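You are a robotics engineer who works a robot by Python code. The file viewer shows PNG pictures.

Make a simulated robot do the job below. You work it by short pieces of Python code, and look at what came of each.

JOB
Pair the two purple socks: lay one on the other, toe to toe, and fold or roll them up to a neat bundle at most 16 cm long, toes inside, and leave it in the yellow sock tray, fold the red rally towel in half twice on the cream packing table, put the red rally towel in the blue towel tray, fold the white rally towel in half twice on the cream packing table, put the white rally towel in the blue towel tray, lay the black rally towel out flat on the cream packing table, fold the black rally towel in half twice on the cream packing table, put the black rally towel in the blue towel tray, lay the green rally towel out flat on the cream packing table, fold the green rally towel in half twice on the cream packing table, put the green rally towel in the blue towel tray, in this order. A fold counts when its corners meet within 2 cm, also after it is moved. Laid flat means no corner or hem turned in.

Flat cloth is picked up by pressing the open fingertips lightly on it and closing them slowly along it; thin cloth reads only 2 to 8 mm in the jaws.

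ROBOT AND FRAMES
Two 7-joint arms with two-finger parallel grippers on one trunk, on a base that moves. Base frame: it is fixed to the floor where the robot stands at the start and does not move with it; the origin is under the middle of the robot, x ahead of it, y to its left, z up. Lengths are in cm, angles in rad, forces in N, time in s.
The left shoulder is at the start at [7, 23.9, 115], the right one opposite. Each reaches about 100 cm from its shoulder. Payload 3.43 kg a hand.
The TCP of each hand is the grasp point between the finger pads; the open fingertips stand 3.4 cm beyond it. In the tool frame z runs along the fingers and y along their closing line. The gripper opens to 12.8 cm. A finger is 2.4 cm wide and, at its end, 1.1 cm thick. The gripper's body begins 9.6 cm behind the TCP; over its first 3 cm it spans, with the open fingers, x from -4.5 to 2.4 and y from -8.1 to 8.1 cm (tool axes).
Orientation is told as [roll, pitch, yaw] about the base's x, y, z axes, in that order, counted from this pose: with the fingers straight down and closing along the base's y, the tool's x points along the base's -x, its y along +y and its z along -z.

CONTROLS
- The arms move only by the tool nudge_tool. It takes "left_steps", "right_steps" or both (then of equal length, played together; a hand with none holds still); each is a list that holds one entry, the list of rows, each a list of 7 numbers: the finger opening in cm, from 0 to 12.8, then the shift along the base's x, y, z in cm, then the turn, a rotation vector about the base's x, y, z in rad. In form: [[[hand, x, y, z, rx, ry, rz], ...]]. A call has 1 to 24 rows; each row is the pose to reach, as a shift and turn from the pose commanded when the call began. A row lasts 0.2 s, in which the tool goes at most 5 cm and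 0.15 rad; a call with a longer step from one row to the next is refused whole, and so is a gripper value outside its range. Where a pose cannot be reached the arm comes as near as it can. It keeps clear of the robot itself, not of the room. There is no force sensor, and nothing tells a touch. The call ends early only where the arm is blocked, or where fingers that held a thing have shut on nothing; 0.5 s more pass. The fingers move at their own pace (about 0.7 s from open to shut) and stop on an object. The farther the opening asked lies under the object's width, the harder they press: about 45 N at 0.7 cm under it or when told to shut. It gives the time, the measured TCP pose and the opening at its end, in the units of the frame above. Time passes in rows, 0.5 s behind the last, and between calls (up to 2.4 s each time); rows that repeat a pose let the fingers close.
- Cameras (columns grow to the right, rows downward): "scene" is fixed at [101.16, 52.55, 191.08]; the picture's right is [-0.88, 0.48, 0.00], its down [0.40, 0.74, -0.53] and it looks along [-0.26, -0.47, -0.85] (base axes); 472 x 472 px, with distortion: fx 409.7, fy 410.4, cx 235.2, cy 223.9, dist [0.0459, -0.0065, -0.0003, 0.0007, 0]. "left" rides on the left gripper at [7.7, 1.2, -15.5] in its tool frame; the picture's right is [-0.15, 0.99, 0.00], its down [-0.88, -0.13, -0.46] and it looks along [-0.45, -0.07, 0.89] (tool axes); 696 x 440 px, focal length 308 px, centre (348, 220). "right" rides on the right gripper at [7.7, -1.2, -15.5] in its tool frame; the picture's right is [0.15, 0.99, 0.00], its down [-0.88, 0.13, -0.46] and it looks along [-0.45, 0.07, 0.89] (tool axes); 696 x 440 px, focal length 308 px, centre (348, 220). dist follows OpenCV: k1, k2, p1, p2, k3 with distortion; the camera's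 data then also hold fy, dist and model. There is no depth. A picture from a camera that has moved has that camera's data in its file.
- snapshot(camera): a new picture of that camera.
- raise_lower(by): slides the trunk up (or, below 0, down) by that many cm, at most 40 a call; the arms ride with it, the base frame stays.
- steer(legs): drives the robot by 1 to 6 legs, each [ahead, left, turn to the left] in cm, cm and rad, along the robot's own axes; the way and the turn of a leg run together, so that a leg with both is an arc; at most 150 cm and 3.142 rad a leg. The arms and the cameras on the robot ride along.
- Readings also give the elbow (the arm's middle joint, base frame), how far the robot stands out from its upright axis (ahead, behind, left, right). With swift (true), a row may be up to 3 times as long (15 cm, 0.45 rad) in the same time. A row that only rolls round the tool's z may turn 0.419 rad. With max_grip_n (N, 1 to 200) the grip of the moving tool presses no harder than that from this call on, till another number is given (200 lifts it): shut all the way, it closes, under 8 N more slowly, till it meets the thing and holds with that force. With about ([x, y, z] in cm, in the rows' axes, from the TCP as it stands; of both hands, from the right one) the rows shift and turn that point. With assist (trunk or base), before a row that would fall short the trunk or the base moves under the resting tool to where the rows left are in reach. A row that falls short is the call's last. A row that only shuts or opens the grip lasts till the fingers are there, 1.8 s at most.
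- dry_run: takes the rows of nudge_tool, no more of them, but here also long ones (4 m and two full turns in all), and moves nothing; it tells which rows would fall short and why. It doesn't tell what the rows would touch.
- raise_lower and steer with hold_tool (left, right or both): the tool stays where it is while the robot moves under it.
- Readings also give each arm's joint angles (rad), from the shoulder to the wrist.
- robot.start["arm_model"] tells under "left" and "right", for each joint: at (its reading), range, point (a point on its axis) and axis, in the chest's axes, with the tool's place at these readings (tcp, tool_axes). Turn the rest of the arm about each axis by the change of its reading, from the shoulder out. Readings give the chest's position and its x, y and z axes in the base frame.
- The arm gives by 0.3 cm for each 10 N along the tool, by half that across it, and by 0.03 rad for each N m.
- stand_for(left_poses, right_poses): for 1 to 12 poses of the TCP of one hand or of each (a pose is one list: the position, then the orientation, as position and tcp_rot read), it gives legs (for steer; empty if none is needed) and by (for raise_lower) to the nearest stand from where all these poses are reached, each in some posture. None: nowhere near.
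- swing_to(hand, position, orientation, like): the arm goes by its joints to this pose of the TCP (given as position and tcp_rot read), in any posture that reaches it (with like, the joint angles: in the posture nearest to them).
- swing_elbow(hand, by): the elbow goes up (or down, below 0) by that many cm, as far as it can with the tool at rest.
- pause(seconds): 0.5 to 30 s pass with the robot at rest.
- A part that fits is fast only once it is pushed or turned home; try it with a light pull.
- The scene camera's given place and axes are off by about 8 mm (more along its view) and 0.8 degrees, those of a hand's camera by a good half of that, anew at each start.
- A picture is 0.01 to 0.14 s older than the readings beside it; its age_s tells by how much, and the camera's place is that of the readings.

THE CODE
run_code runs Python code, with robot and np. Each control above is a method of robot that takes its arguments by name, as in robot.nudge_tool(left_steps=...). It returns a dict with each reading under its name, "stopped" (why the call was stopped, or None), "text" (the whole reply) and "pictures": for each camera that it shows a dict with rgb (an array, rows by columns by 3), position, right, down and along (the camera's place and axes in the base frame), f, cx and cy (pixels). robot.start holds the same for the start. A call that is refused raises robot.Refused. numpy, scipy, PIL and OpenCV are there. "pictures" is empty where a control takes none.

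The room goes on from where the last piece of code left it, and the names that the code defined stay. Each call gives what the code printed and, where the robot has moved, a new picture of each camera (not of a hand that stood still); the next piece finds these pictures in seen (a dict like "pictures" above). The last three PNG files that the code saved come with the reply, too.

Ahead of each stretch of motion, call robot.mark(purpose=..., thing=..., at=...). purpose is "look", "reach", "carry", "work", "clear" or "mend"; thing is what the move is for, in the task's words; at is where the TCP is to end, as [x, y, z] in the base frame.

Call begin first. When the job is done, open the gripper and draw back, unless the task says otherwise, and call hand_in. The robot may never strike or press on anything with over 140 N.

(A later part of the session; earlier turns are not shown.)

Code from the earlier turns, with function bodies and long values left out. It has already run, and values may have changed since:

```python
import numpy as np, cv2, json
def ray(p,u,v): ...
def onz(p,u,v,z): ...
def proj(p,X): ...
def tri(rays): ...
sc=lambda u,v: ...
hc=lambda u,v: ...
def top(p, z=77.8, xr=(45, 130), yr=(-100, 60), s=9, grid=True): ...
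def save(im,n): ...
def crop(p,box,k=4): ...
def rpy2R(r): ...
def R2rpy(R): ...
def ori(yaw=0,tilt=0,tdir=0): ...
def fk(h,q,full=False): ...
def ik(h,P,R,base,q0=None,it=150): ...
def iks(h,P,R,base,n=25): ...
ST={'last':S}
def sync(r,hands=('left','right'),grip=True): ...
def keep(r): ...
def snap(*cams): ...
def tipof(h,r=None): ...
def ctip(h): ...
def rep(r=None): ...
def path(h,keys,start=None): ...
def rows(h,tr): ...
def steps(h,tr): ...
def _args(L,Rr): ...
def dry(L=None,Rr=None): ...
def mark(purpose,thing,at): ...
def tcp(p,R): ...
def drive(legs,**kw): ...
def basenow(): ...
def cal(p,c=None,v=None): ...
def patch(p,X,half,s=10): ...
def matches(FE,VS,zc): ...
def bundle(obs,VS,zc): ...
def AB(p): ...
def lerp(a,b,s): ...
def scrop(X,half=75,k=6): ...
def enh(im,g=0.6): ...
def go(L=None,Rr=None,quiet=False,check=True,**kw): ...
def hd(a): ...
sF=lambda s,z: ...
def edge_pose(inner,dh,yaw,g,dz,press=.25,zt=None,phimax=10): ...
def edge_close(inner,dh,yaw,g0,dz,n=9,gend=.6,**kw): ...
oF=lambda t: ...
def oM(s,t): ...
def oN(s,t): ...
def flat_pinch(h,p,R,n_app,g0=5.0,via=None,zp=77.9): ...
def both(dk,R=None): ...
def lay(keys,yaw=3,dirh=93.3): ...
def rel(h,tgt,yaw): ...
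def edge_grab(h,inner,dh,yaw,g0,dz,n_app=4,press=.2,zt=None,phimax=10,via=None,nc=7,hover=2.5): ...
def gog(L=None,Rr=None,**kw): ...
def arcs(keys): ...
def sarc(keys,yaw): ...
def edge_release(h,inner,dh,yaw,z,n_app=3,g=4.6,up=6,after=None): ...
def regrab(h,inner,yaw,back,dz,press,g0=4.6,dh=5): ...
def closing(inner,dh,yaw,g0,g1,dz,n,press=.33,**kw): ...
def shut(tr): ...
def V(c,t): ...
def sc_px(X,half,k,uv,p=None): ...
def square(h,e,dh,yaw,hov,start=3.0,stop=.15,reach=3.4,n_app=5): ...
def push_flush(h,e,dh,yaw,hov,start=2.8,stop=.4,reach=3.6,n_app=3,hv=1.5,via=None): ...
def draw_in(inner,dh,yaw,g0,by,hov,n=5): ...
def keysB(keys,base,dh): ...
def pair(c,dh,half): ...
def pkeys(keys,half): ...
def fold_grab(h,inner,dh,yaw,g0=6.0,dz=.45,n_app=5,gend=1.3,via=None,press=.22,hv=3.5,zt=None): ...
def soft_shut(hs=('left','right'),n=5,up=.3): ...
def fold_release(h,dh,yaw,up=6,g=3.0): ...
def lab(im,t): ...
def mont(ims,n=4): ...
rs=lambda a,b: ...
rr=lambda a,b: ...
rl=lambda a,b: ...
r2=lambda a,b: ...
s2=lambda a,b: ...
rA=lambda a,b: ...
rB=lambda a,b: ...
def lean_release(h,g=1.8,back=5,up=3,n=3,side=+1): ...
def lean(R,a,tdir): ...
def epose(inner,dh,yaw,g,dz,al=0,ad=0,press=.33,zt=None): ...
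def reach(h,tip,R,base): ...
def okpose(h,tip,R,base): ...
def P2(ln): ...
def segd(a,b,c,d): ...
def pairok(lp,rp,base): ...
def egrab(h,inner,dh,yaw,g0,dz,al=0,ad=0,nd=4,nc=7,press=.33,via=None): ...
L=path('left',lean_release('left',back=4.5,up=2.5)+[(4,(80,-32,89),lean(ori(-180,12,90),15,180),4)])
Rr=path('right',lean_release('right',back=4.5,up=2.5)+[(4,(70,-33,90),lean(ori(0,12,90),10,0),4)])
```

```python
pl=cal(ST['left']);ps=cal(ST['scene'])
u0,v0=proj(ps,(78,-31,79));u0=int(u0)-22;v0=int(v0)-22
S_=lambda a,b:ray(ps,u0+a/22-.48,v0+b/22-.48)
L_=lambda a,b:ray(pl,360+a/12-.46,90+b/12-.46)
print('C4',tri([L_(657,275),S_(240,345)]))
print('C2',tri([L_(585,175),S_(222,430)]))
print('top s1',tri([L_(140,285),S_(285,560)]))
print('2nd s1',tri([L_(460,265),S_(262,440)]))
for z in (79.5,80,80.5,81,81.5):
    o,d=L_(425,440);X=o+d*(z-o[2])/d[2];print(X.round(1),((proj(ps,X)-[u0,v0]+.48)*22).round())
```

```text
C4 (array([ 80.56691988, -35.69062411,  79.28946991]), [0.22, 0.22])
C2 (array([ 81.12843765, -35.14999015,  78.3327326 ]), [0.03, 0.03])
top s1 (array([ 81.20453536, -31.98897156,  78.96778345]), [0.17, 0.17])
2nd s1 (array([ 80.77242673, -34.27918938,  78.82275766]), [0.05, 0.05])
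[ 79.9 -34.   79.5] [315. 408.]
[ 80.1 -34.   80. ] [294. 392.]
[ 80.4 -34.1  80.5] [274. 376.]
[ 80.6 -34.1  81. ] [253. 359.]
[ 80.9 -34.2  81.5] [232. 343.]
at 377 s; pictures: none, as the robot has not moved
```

```python
mark('work','red rally towel',(80.5,-33.3,82))
Rl=lean(ori(-180),8,180);Rn=lean(ori(0),10,0)
L=path('left',[(6,(80.2,-30.2,81.5),Rl,0.5),(3,(80.2,-30.6,79.8),None,None),(4,(80.5,-33.2,79.55),None,None),(3,(80.5,-33.3,78.6),None,None),(3,(80.5,-33.3,78.5),None,None),(6,(80.5,-32.5,86),None,4.0)])
Rr=path('right',[(6,(70.6,-29.6,84),Rn,0.5),(3,(70.6,-30.2,82.3),None,None),(4,(70.6,-33.2,81.3),None,None),(3,(70.6,-33.4,78.9),None,None),(3,(70.6,-33.4,78.6),None,None),(6,(70.4,-32.5,87),None,5.0)])
go(L,Rr)
snap()
save(np.hstack([enh(crop(ST['left'],(220,60,500,320),3)),enh(crop(ST['right'],(220,60,500,320),3))]),'a.png')
save(enh(top(cal(ST['left']),79.0,xr=(64,88),yr=(-42,-10),s=36),.6),'b.png')
save(enh(top(cal(ST['right']),79.0,xr=(64,88),yr=(-42,-10),s=36),.6),'c.png')
```

```text
t 384.1 stopped None base [25.55, -20.81, 0.001] chest z 114.23
  left tip [ 80.49 -32.48  86.02] err [-0.    0.    0.02] [ 0.005  0.001 -0.001] grip 3.96 q [ 1.59  0.01 -1.64  1.41  1.74 -1.54 -1.74] elb [75.0, 0.1, 115.0]
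  right tip [ 70.36 -32.61  87.04] err [-0.05 -0.12  0.04] [ 0.002 -0.003  0.   ] grip 5.04 q [ 1.92  0.52 -2.    2.39  1.42 -1.23  1.86] elb [68.7, -63.7, 126.4]
at 384 s; pictures: scene, right, left, a.png, b.png, c.png
```

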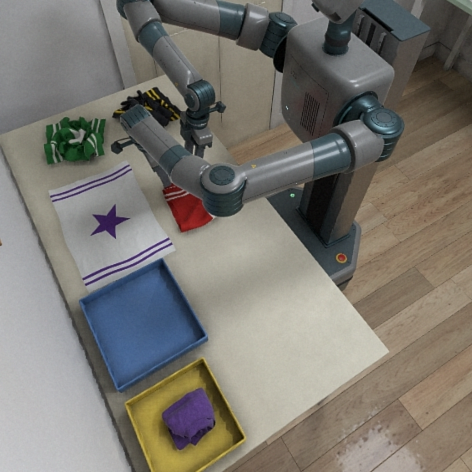

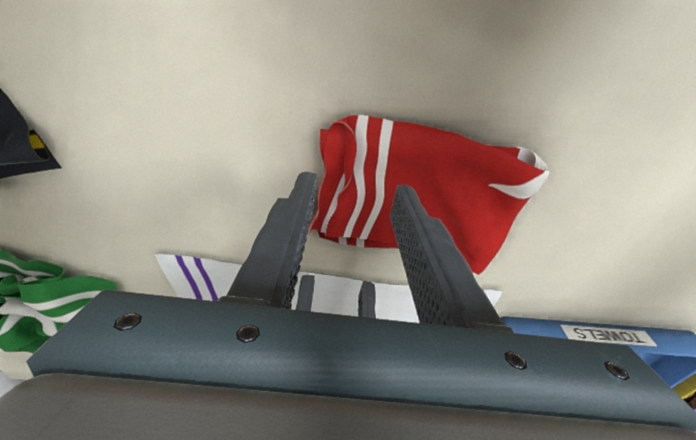

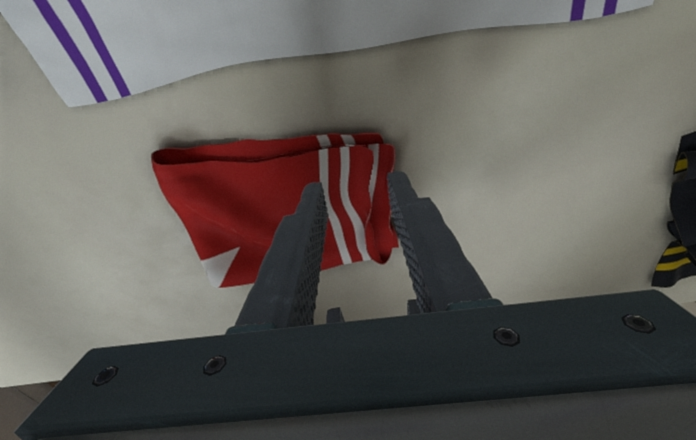

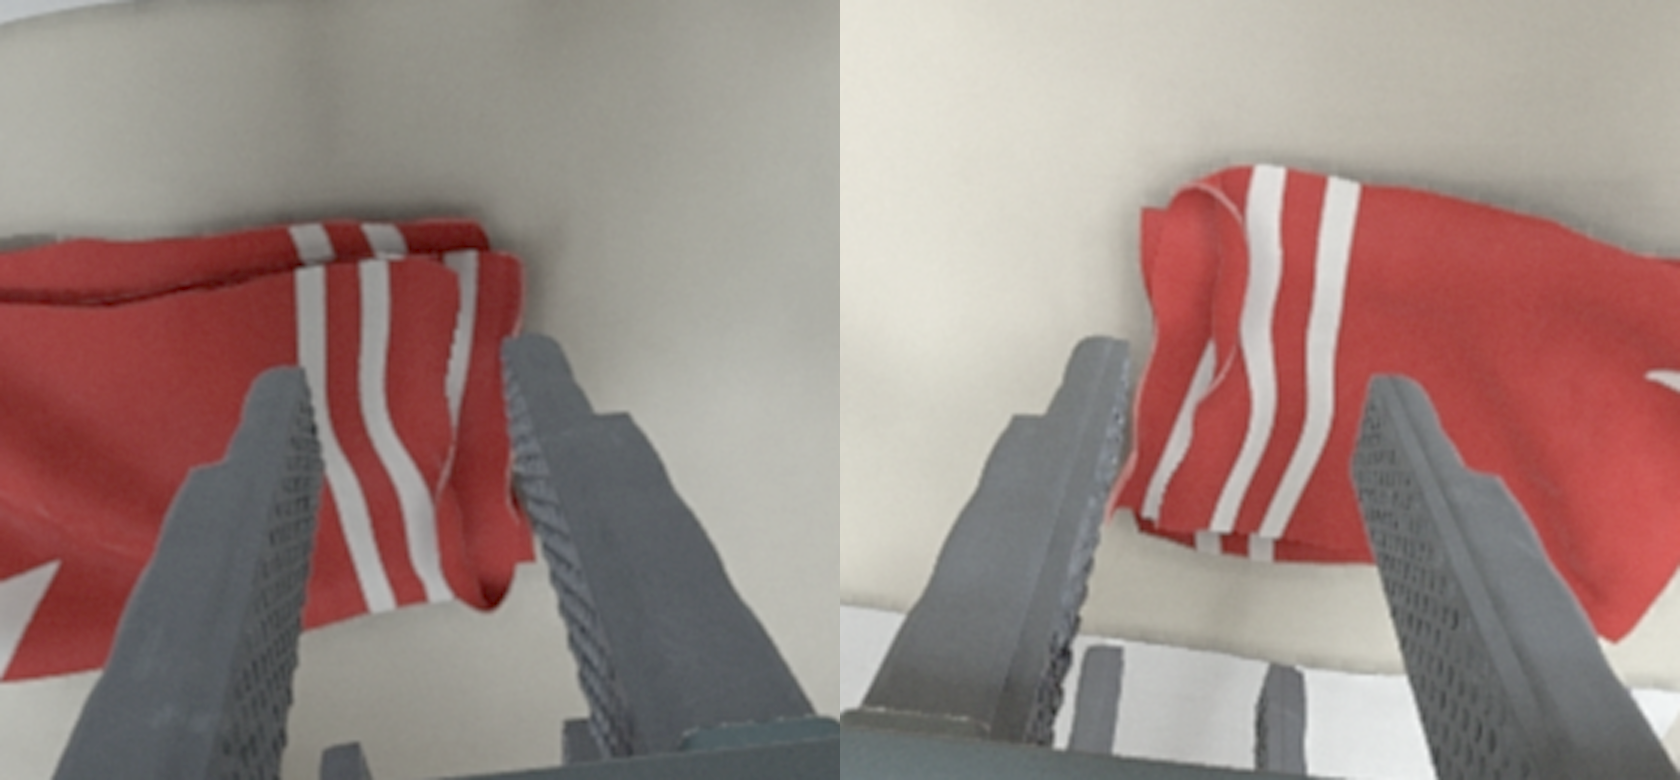

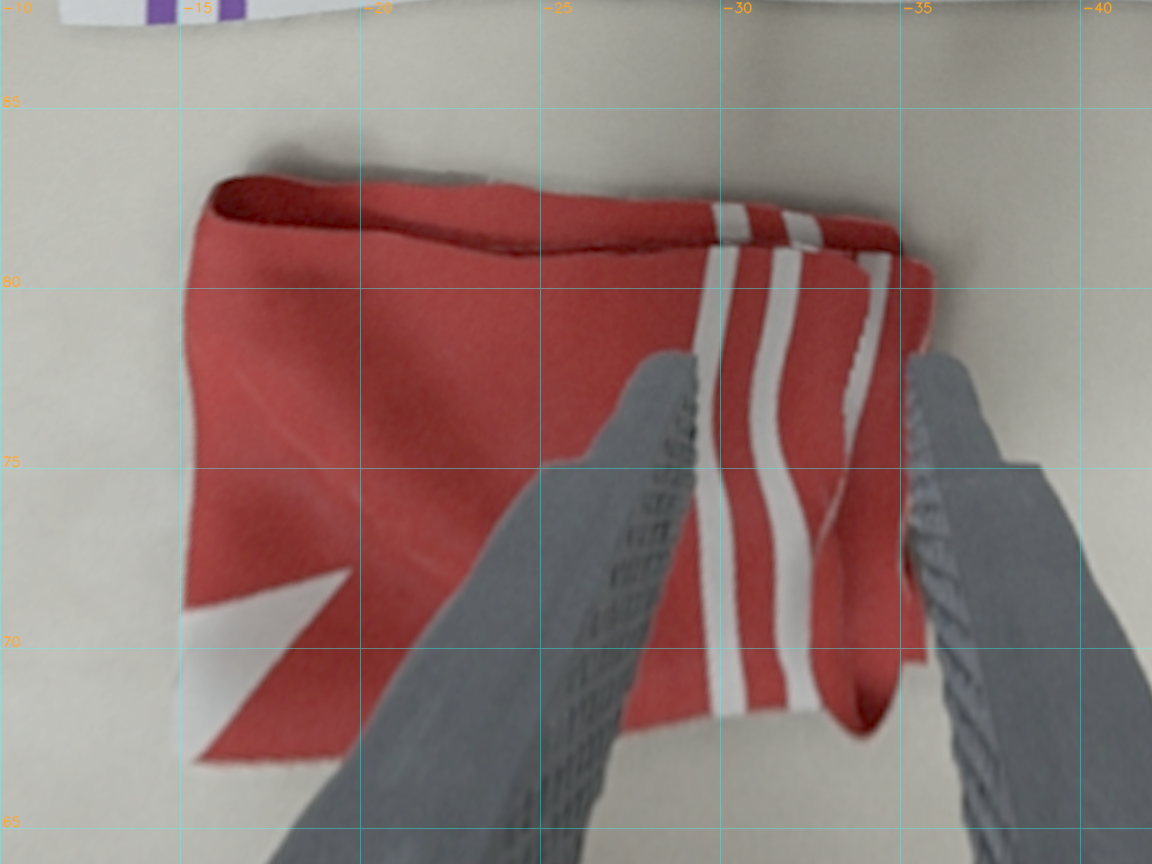

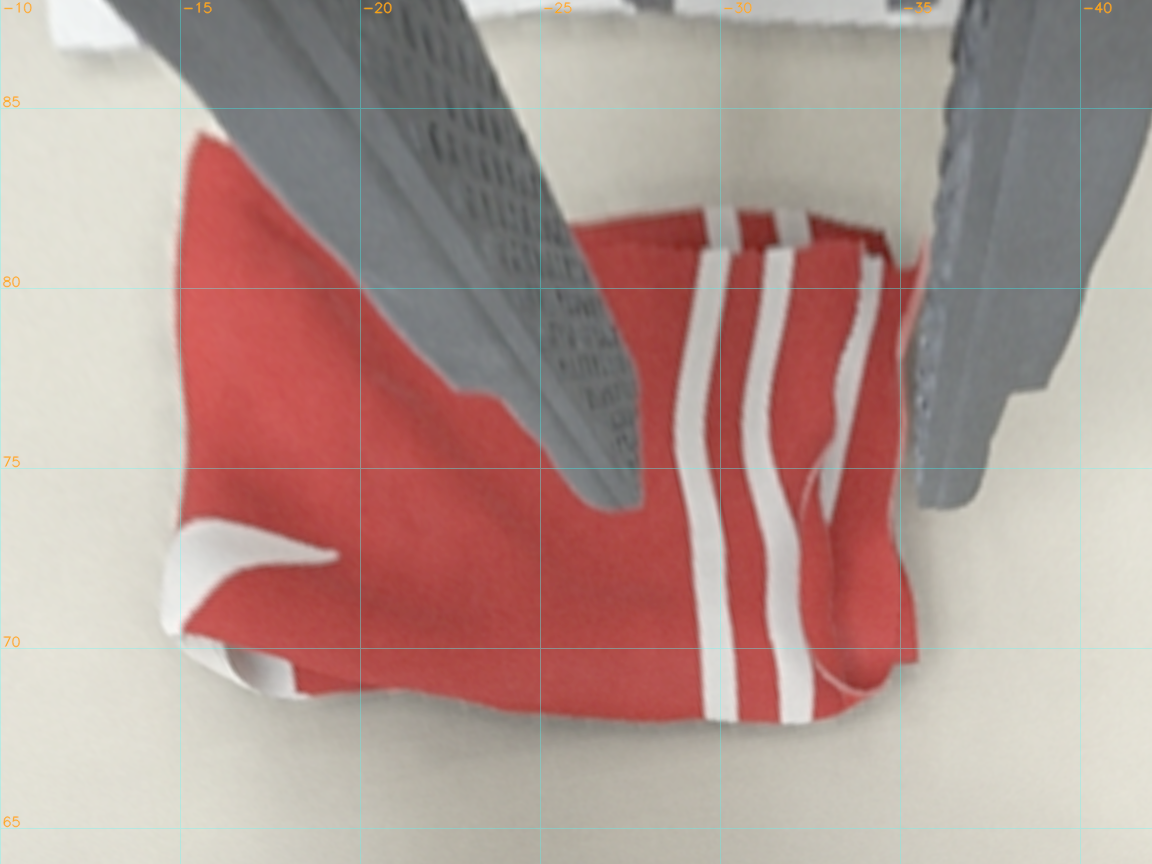

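```python
save(np.hstack([enh(crop(ST['left'],(345,120,405,190),14),.5),enh(crop(ST['right'],(300,190,360,260),14),.5)]),'a.png')
```

```text
at 384 s; pictures: a.png
```

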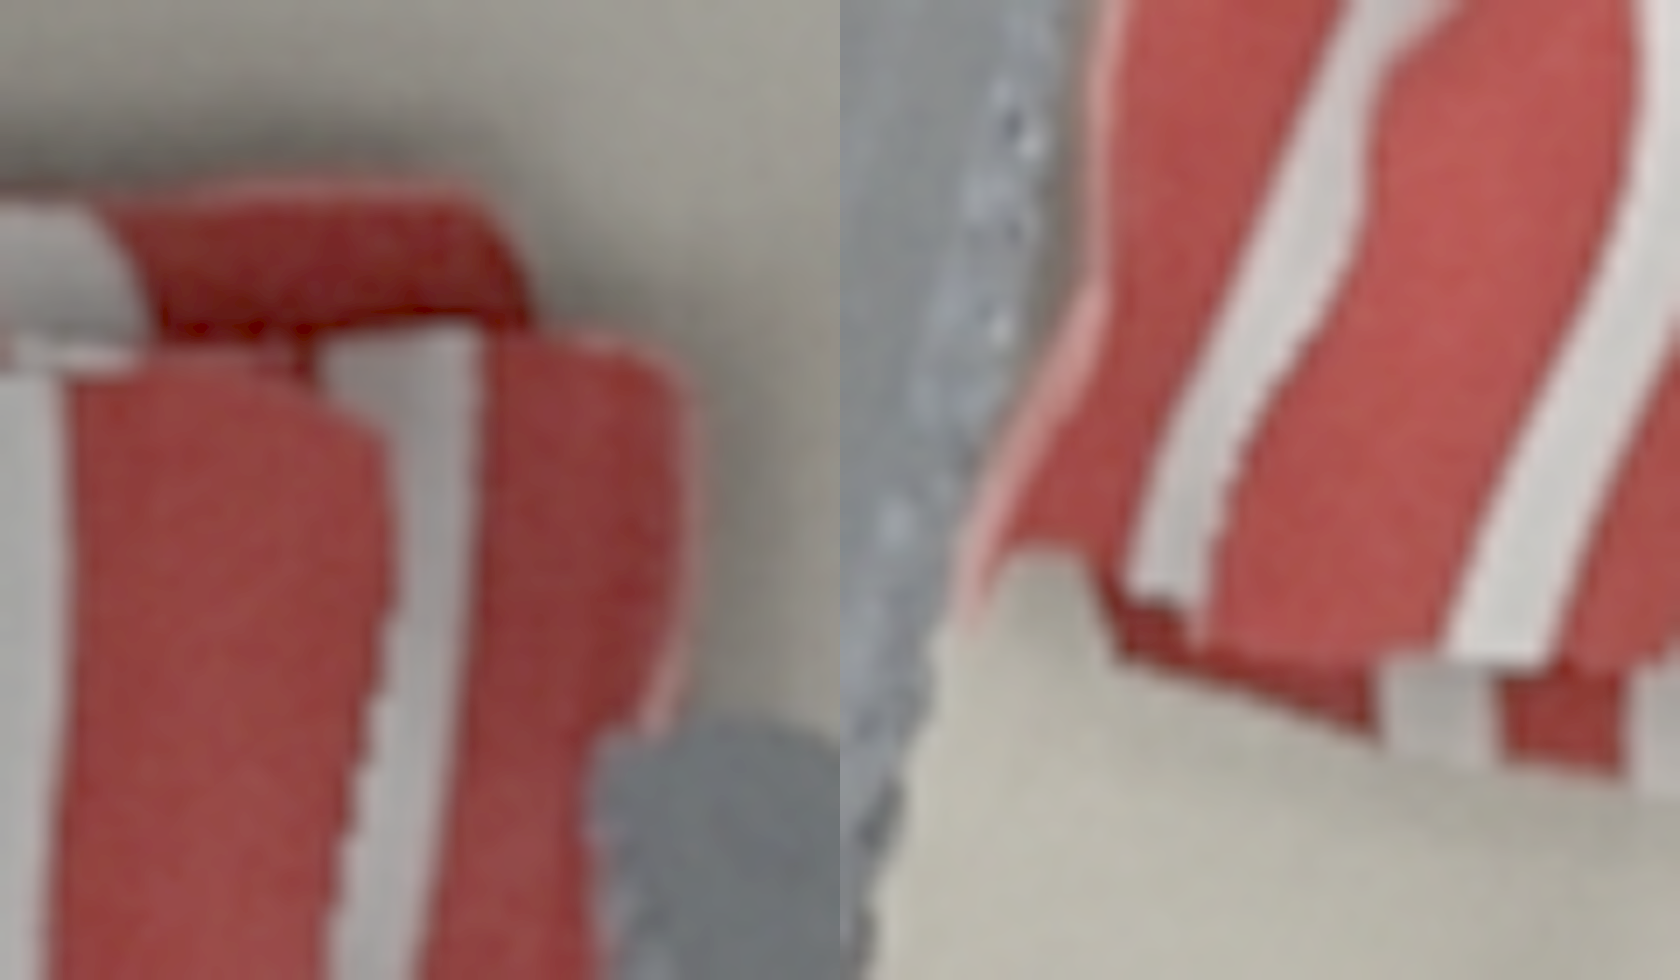

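```python
pl=cal(ST['left']);pr=cal(ST['right'])
L_=lambda a,b:ray(pl,345+a/14-.46,120+b/14-.46)
R_=lambda a,b:ray(pr,300+(a-840)/14-.46,190+b/14-.46)
C={}
for n,a,b in [('C1',(385,440),(1190,650)),('C4',(695,385),(968,640)),('C2',(480,190),(1112,660))]:
    C[n],e=tri([L_(*a),R_(*b)]);print(n,C[n].round(2),e)
import itertools
print({a+b:round(np.linalg.norm(C[a]-C[b]),2) for a,b in itertools.combinations(C,2)})
```

```text
C1 [ 80.68 -34.04  79.81] [0.07, 0.07]
C4 [ 80.78 -35.75  79.9 ] [0.14, 0.14]
C2 [ 81.71 -34.7   78.85] [0.14, 0.14]
{'C1C4': np.float64(1.71), 'C1C2': np.float64(1.56), 'C4C2': np.float64(1.75)}
at 384 s; pictures: none, as the robot has not moved
```

```python
mark('reach','red rally towel',(75.5,-29,81.7))
Rt=ori(-93)
Rr=path('right',[(6,(70,-43,88),lean(ori(30),8,45),5),(10,(76,-45,85),ori(90,35,90),6)])
L=path('left',[(5,(80.5,-30,86.5),lean(ori(-160),6,180),5),(11,(75.5,-29,84),Rt,6.6),(5,(75.5,-29,78.4),None,None),(10,(75.5,-29,78.35),None,1.3)])
print(steps('left',L),steps('right',Rr))
go(L,Rr,max_grip_n=20)
snap()
save(np.hstack([enh(crop(ST['left'],(200,60,520,320),3)),enh(crop(ST['right'],(220,130,480,325),4))]),'a.png')
```

```text
(np.float64(1.56), 0.107) (np.float64(2.43), 0.113)
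t 397.4 stopped None base [25.55, -20.82, 0.001] chest z 114.14
  left tip [ 75.46 -29.05  78.45] err [-0.03 -0.06  0.1 ] [ 0.003  0.002 -0.004] grip 1.32 q [ 1.59  0.09 -1.82  1.76  1.54 -1.32  0.04] elb [75.1, 3.8, 114.1]
  right tip [ 75.92 -45.12  85.04] err [-0.08 -0.13  0.03] [ 0.005 -0.002  0.001] grip 5.94 q [ 1.73  1.16 -1.98  2.03  2.02 -0.88 -0.95] elb [51.7, -83.0, 116.1]
at 397 s; pictures: scene, right, left, a.png
```

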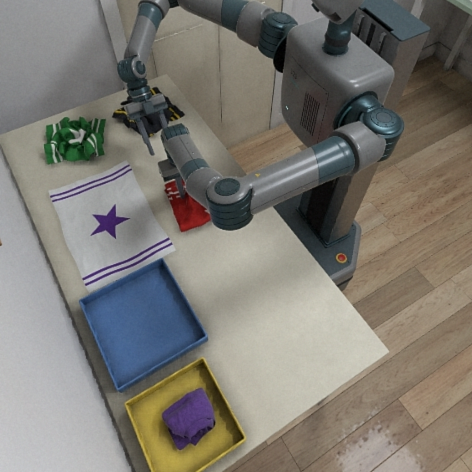

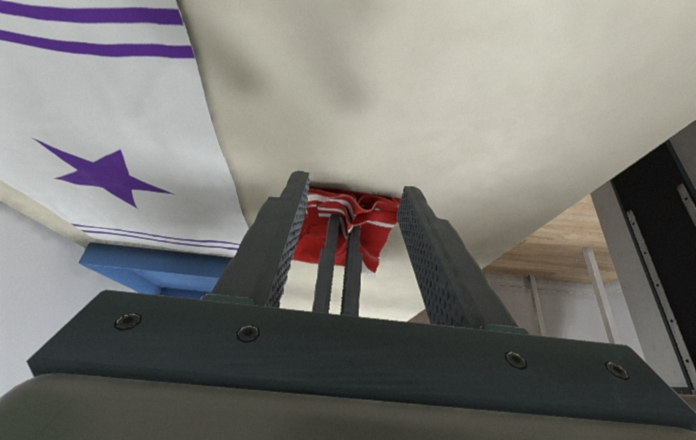

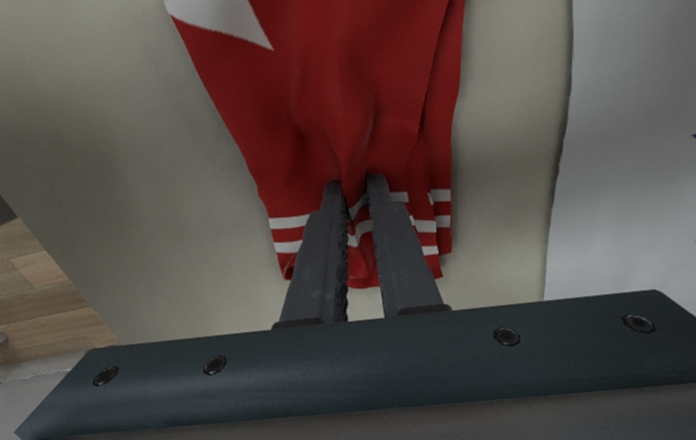

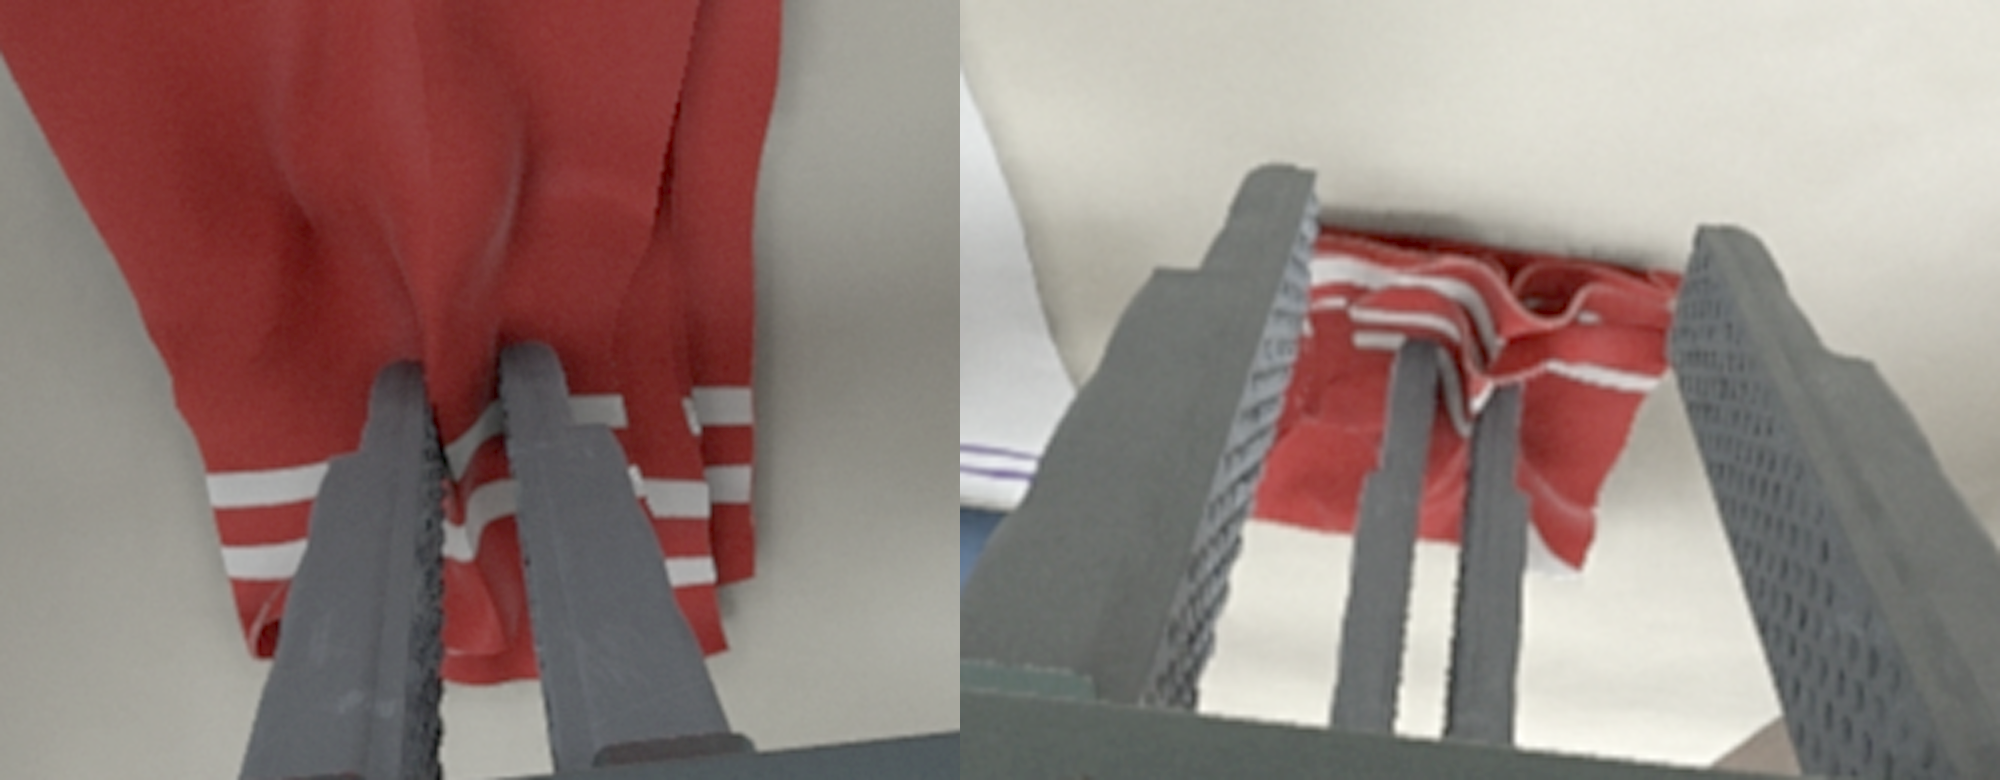

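```python
mark('mend','red rally towel',(75.5,-29,81.7))
L=path('left',[(9,(75.5,-29,78.35),None,7.0)])
go(L,None,max_grip_n=20)
snap()
save(np.hstack([enh(crop(ST['left'],(200,60,520,320),3)),enh(crop(ST['right'],(220,130,480,325),4))]),'a.png')
save(enh(top(cal(ST['left']),78.8,xr=(64,88),yr=(-42,-10),s=36),.6),'b.png')
```

```text
t 401.2 stopped None base [25.55, -20.82, 0.001] chest z 114.13
  left tip [ 75.47 -29.02  78.48] err [-0.02 -0.03  0.13] [ 0.002  0.002 -0.002] grip 6.96 q [ 1.59  0.09 -1.82  1.76  1.54 -1.32  0.04] elb [75.1, 3.9, 114.1]
  right tip [ 75.91 -45.14  85.04] err [-0.09 -0.15  0.03] [ 0.005 -0.002  0.001] grip 5.94 q [ 1.73  1.16 -1.98  2.03  2.02 -0.88 -0.95] elb [51.7, -83.0, 116.1]
at 401 s; pictures: scene, left, a.png, b.png
```

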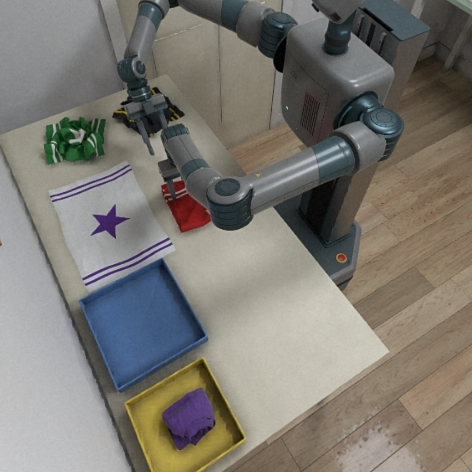

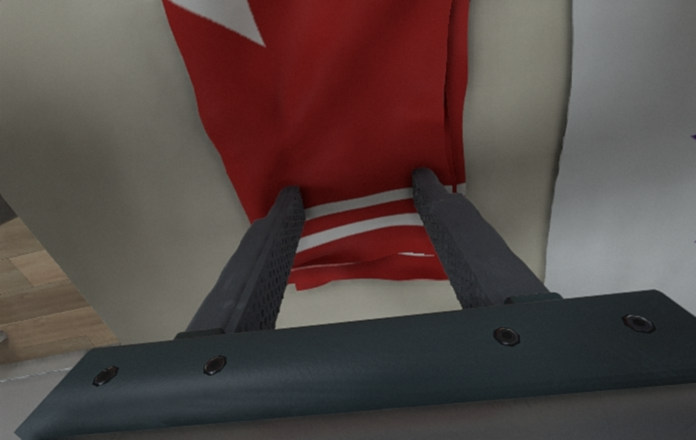

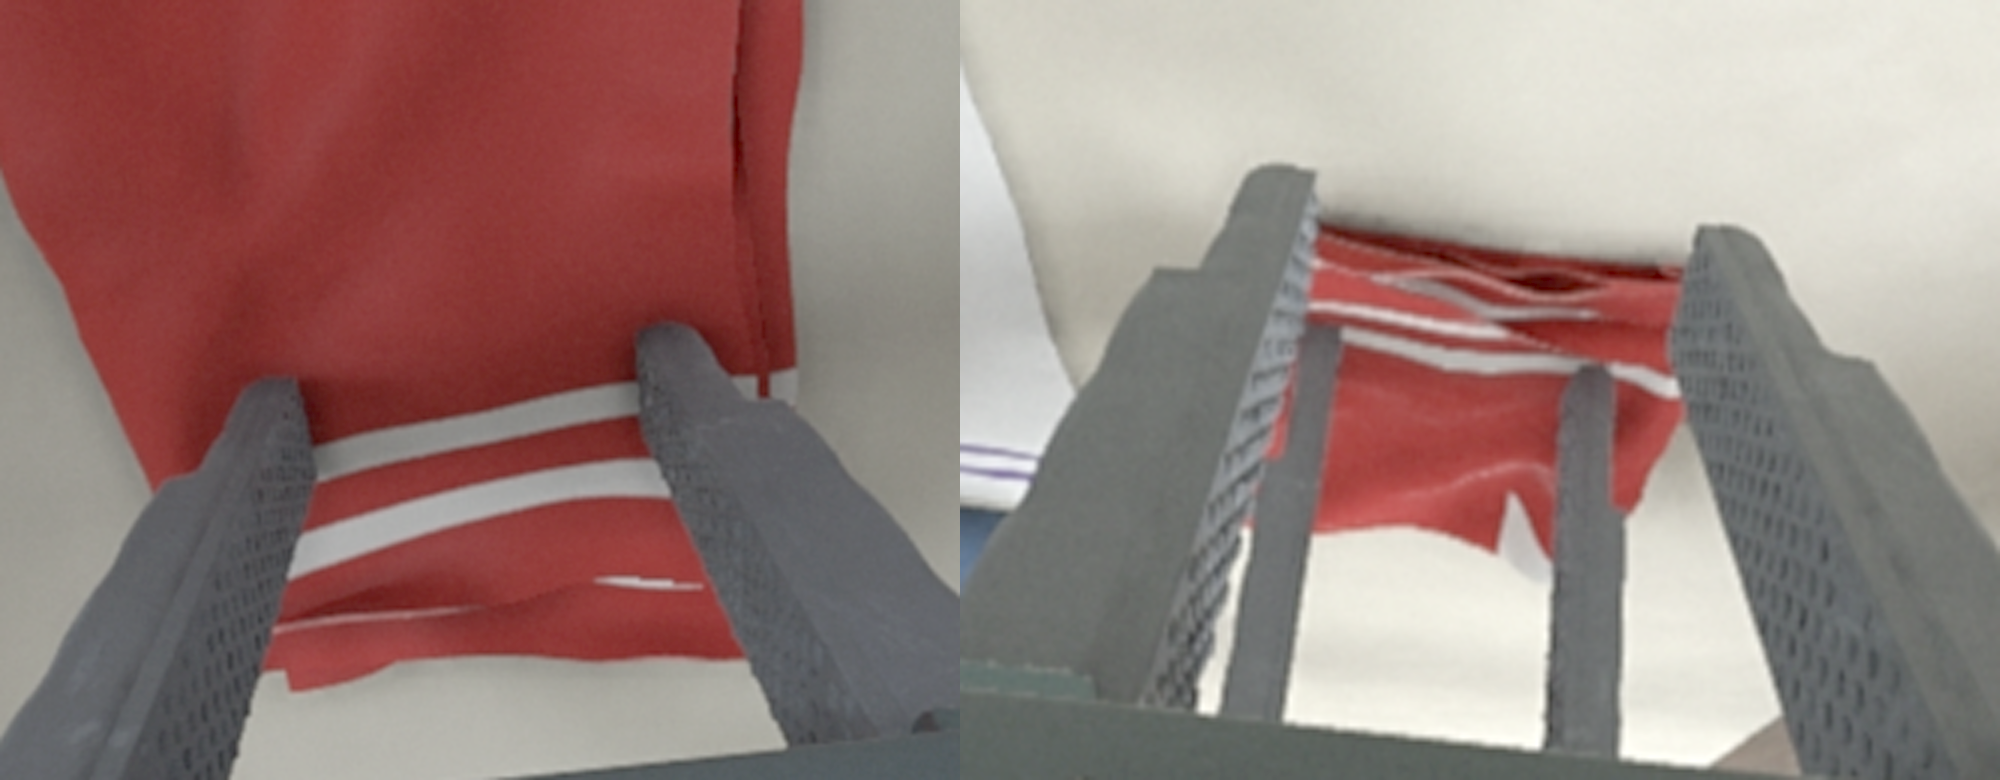

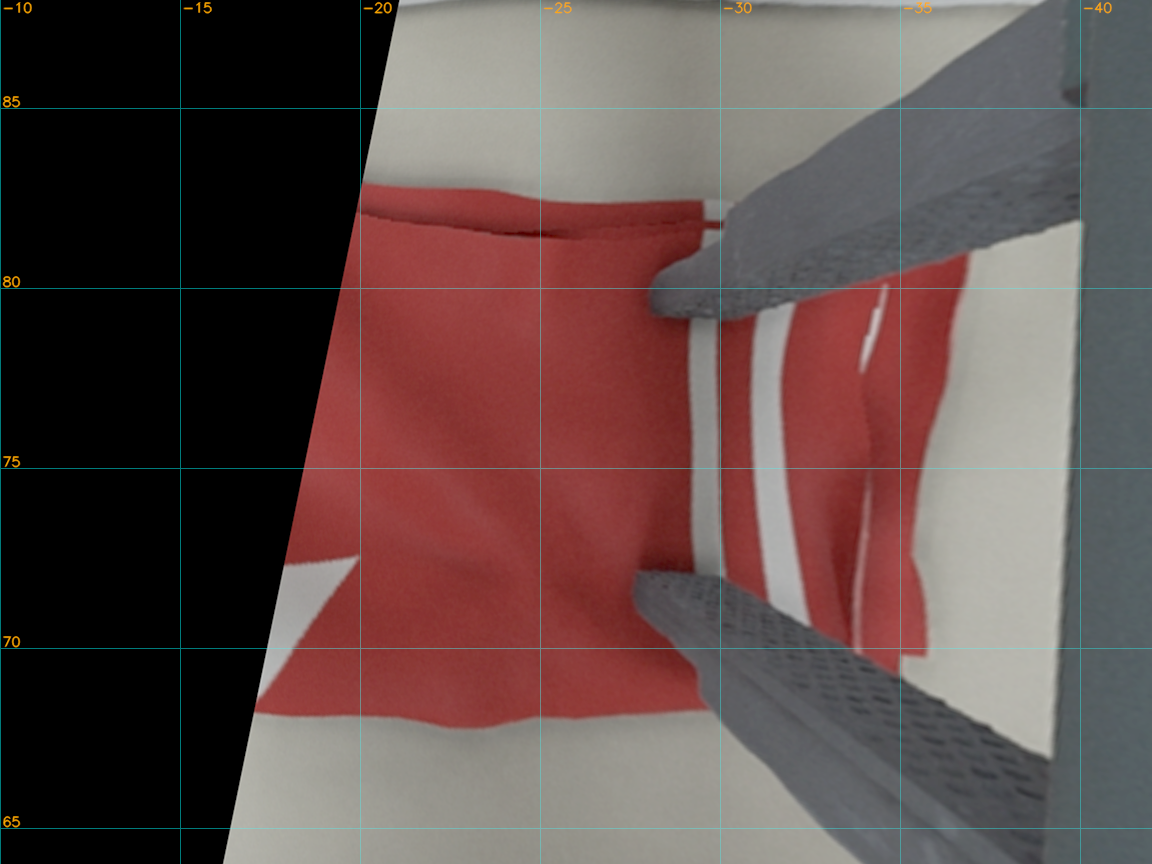

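```python
mark('work','red rally towel',(75.5,-30.6,81.7))
L=path('left',[(5,(75.5,-30.6,78.38),None,7.0)])
go(L,None,max_grip_n=20,quiet=True)
snap()
save(np.hstack([enh(crop(ST['left'],(200,60,520,320),3)),enh(crop(ST['right'],(220,130,480,325),4))]),'a.png')
save(enh(top(cal(ST['left']),78.8,xr=(64,88),yr=(-42,-10),s=36),.6),'b.png')
```

```text
at 403 s; pictures: scene, left, a.png, b.png
```

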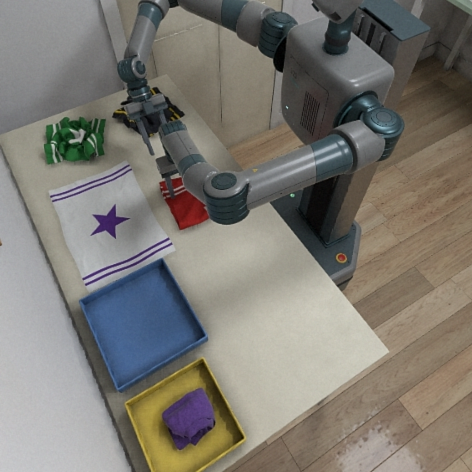

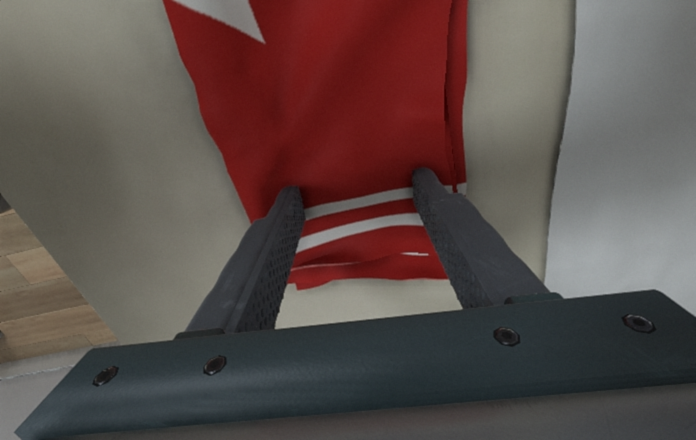

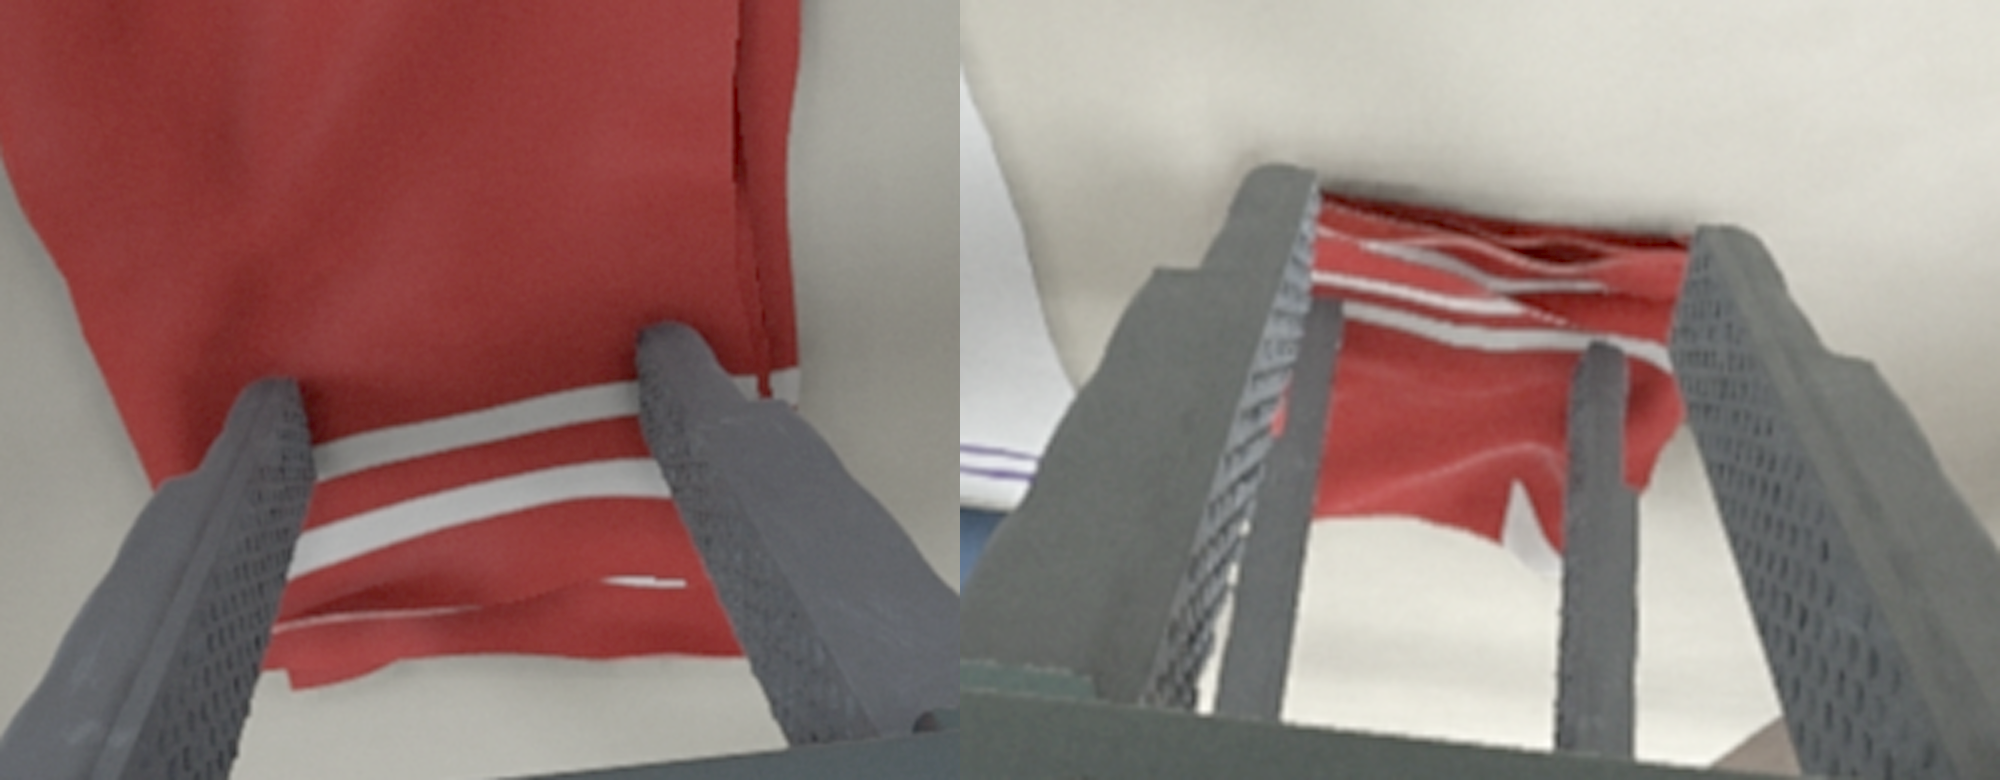

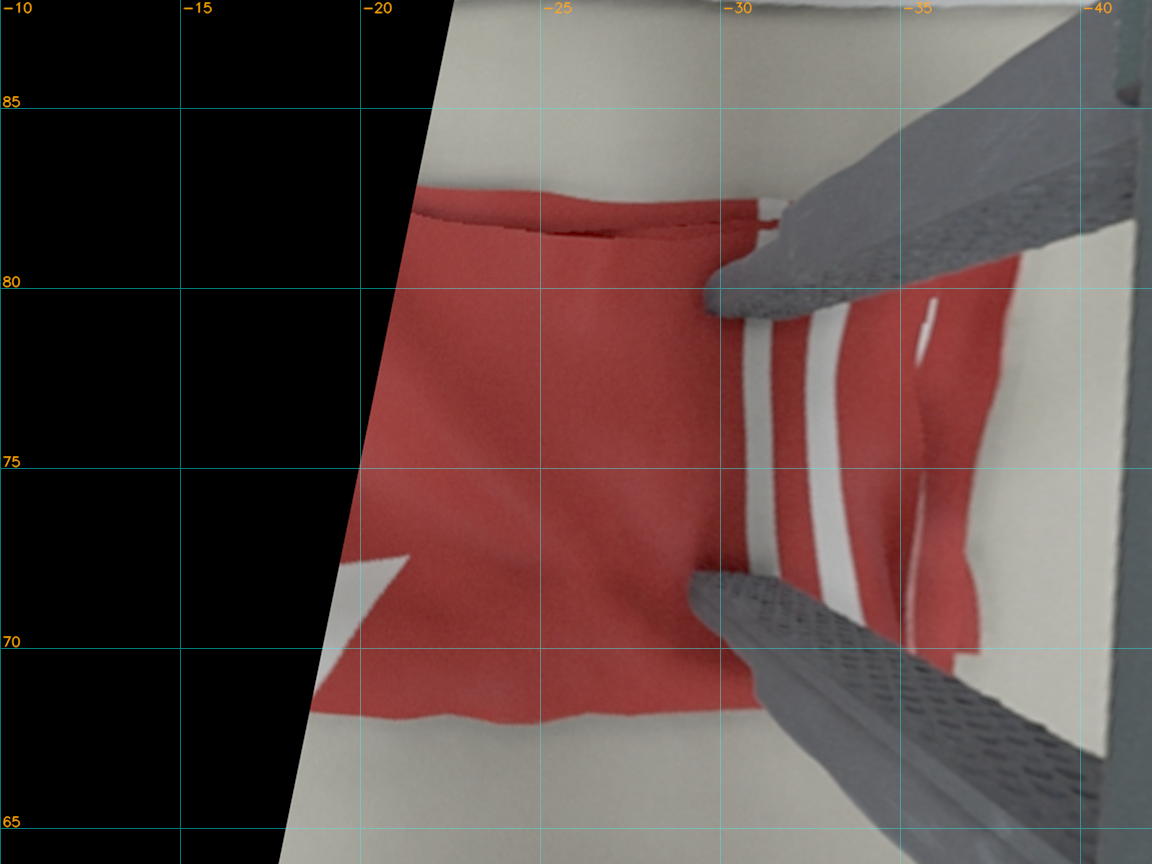

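```python
mark('work','red rally towel',(77.5,-35,81.7))
kw=dict(press=.3,zt=78.12)
p0,R0,_=edge_pose((77.5,-31.8),90,0,5.0,.3,**kw)
p1,R1,_=edge_pose((77.5,-33.1),90,0,3.7,.3,**kw)
L=path('left',[(3,(75.7,-30.8,82),None,6.8),(11,p0+[0,0,4],R0,5.0)])
print(steps('left',L))
go(L,None,max_grip_n=20,quiet=True)
snap()
save(np.hstack([enh(crop(ST['left'],(200,60,520,320),3)),enh(crop(ST['right'],(220,130,480,325),4))]),'a.png')
save(enh(top(cal(ST['left']),79.0,xr=(64,88),yr=(-42,-10),s=36),.6),'b.png')
```

```text
(np.float64(1.59), 0.148)
at 406 s; pictures: scene, left, a.png, b.png
```

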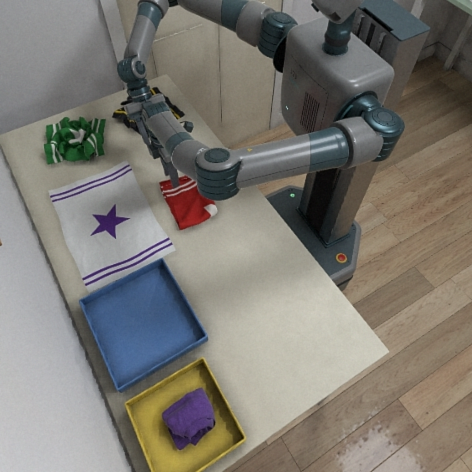

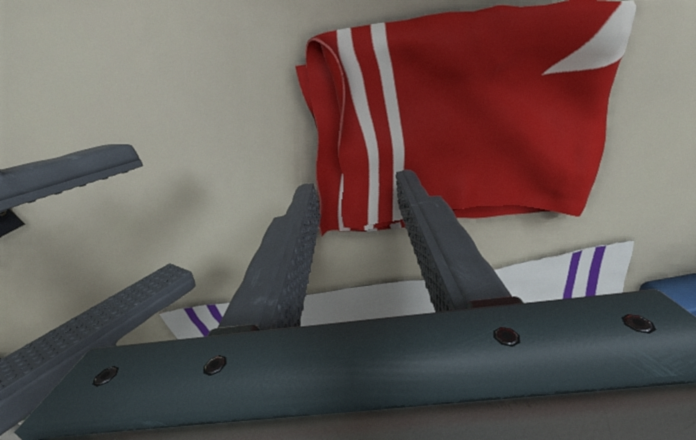

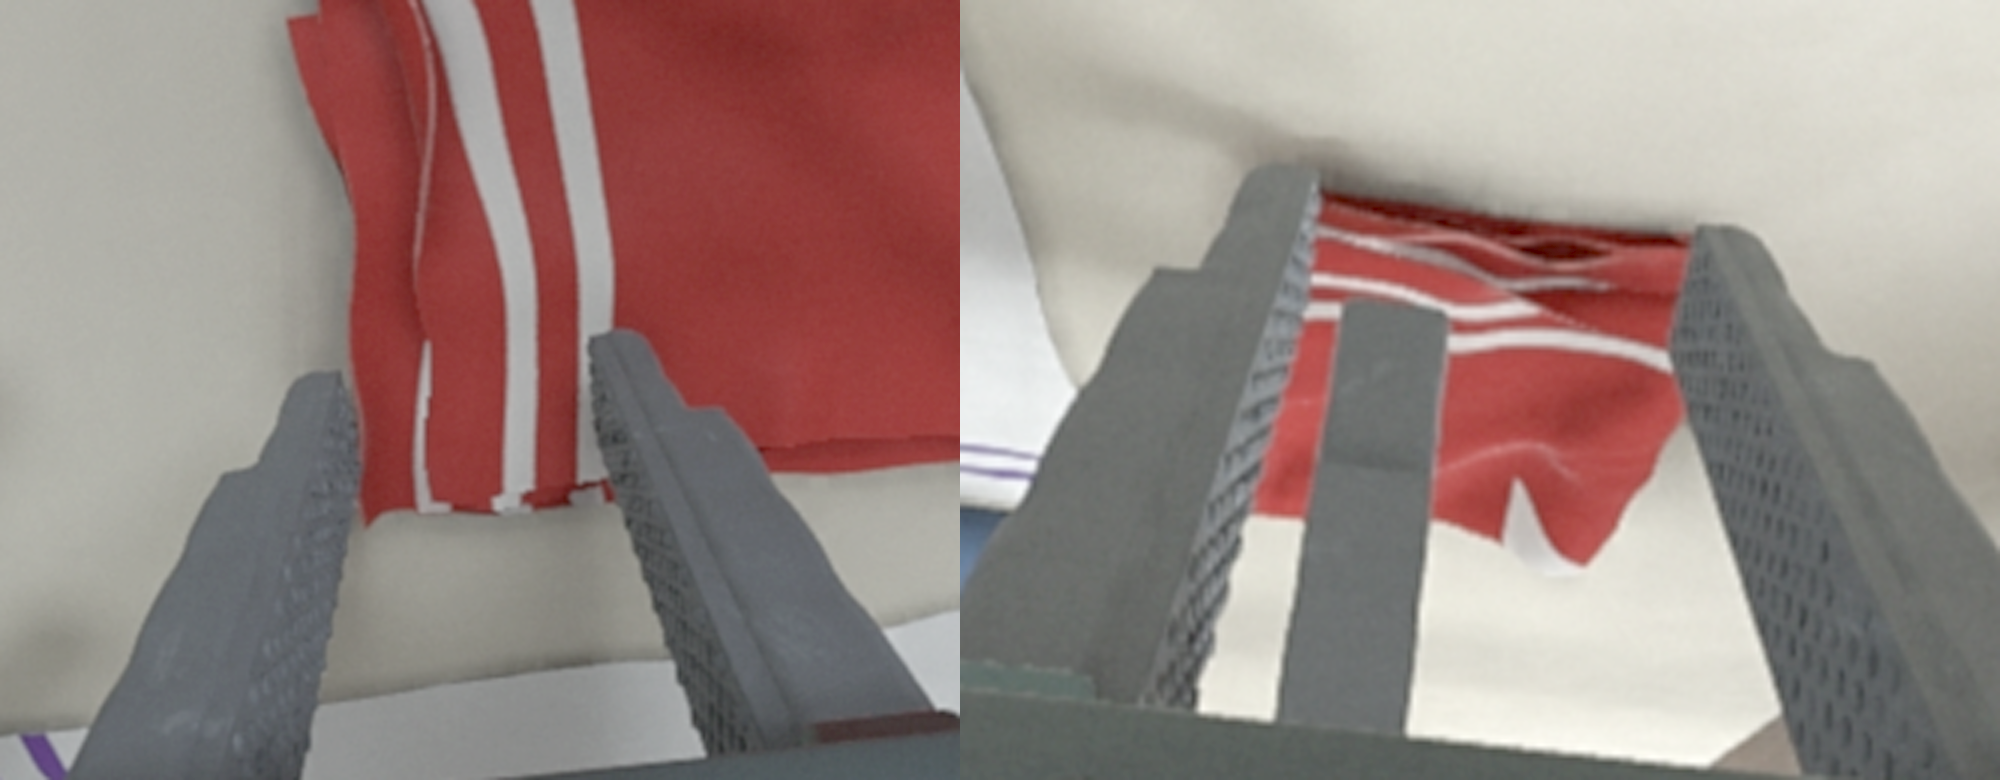

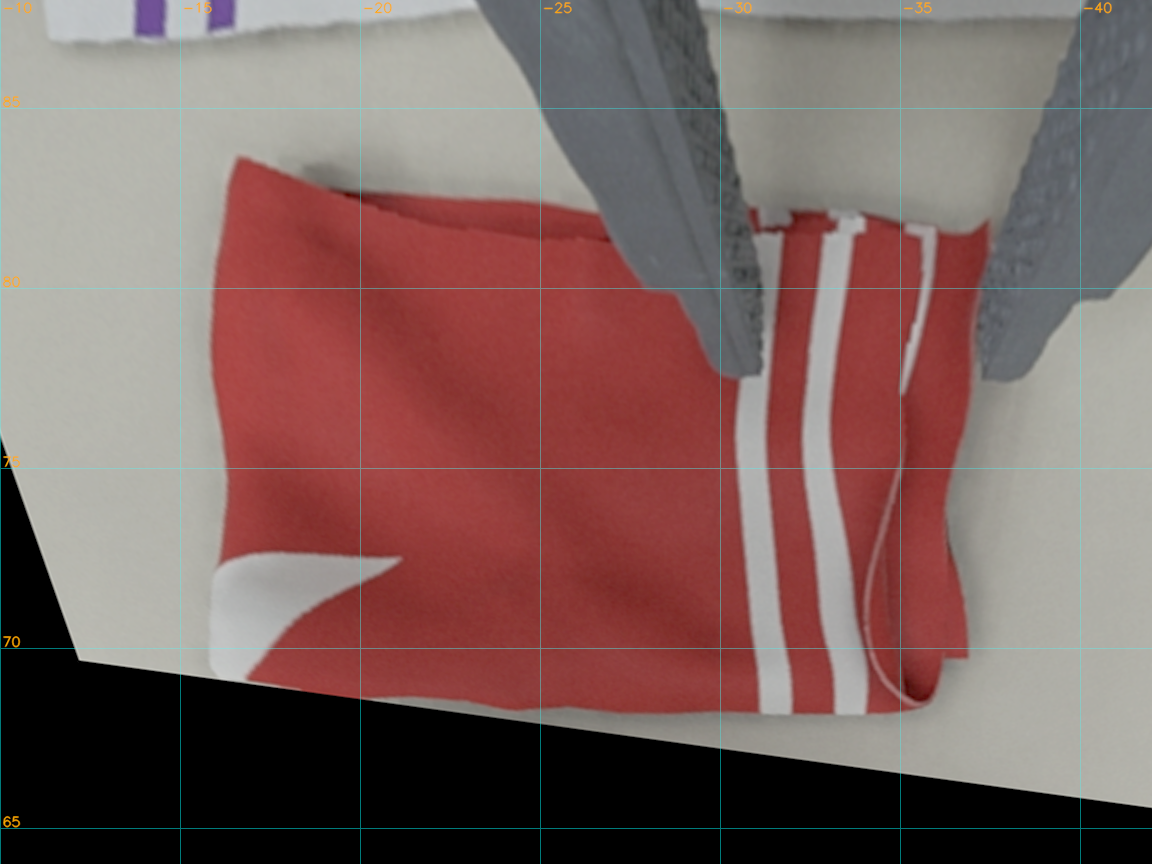

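```python
p0,R0,_=edge_pose((78.8,-31.7),90,0,5.0,.3,**kw)
p1,R1,_=edge_pose((78.8,-33.1),90,0,3.6,.3,**kw)
mark('work','red rally towel',tcp(p1,R1))
L=path('left',[(4,p0+[0,.8,1.3],R0,5.0),(2,p0+[0,0,.7],None,None),(2,p0,None,None),(5,p1,R1,3.6),(4,p1+[-.5,-.3,3.5],None,4.2)])
go(L,None,max_grip_n=20,quiet=True)
snap()
save(np.hstack([enh(crop(ST['left'],(200,60,520,320),3)),enh(crop(ST['right'],(220,130,480,325),4))]),'a.png')
save(enh(top(cal(ST['left']),79.0,xr=(64,88),yr=(-42,-10),s=36),.6),'b.png')
```

```text
at 410 s; pictures: scene, left, a.png, b.png
```

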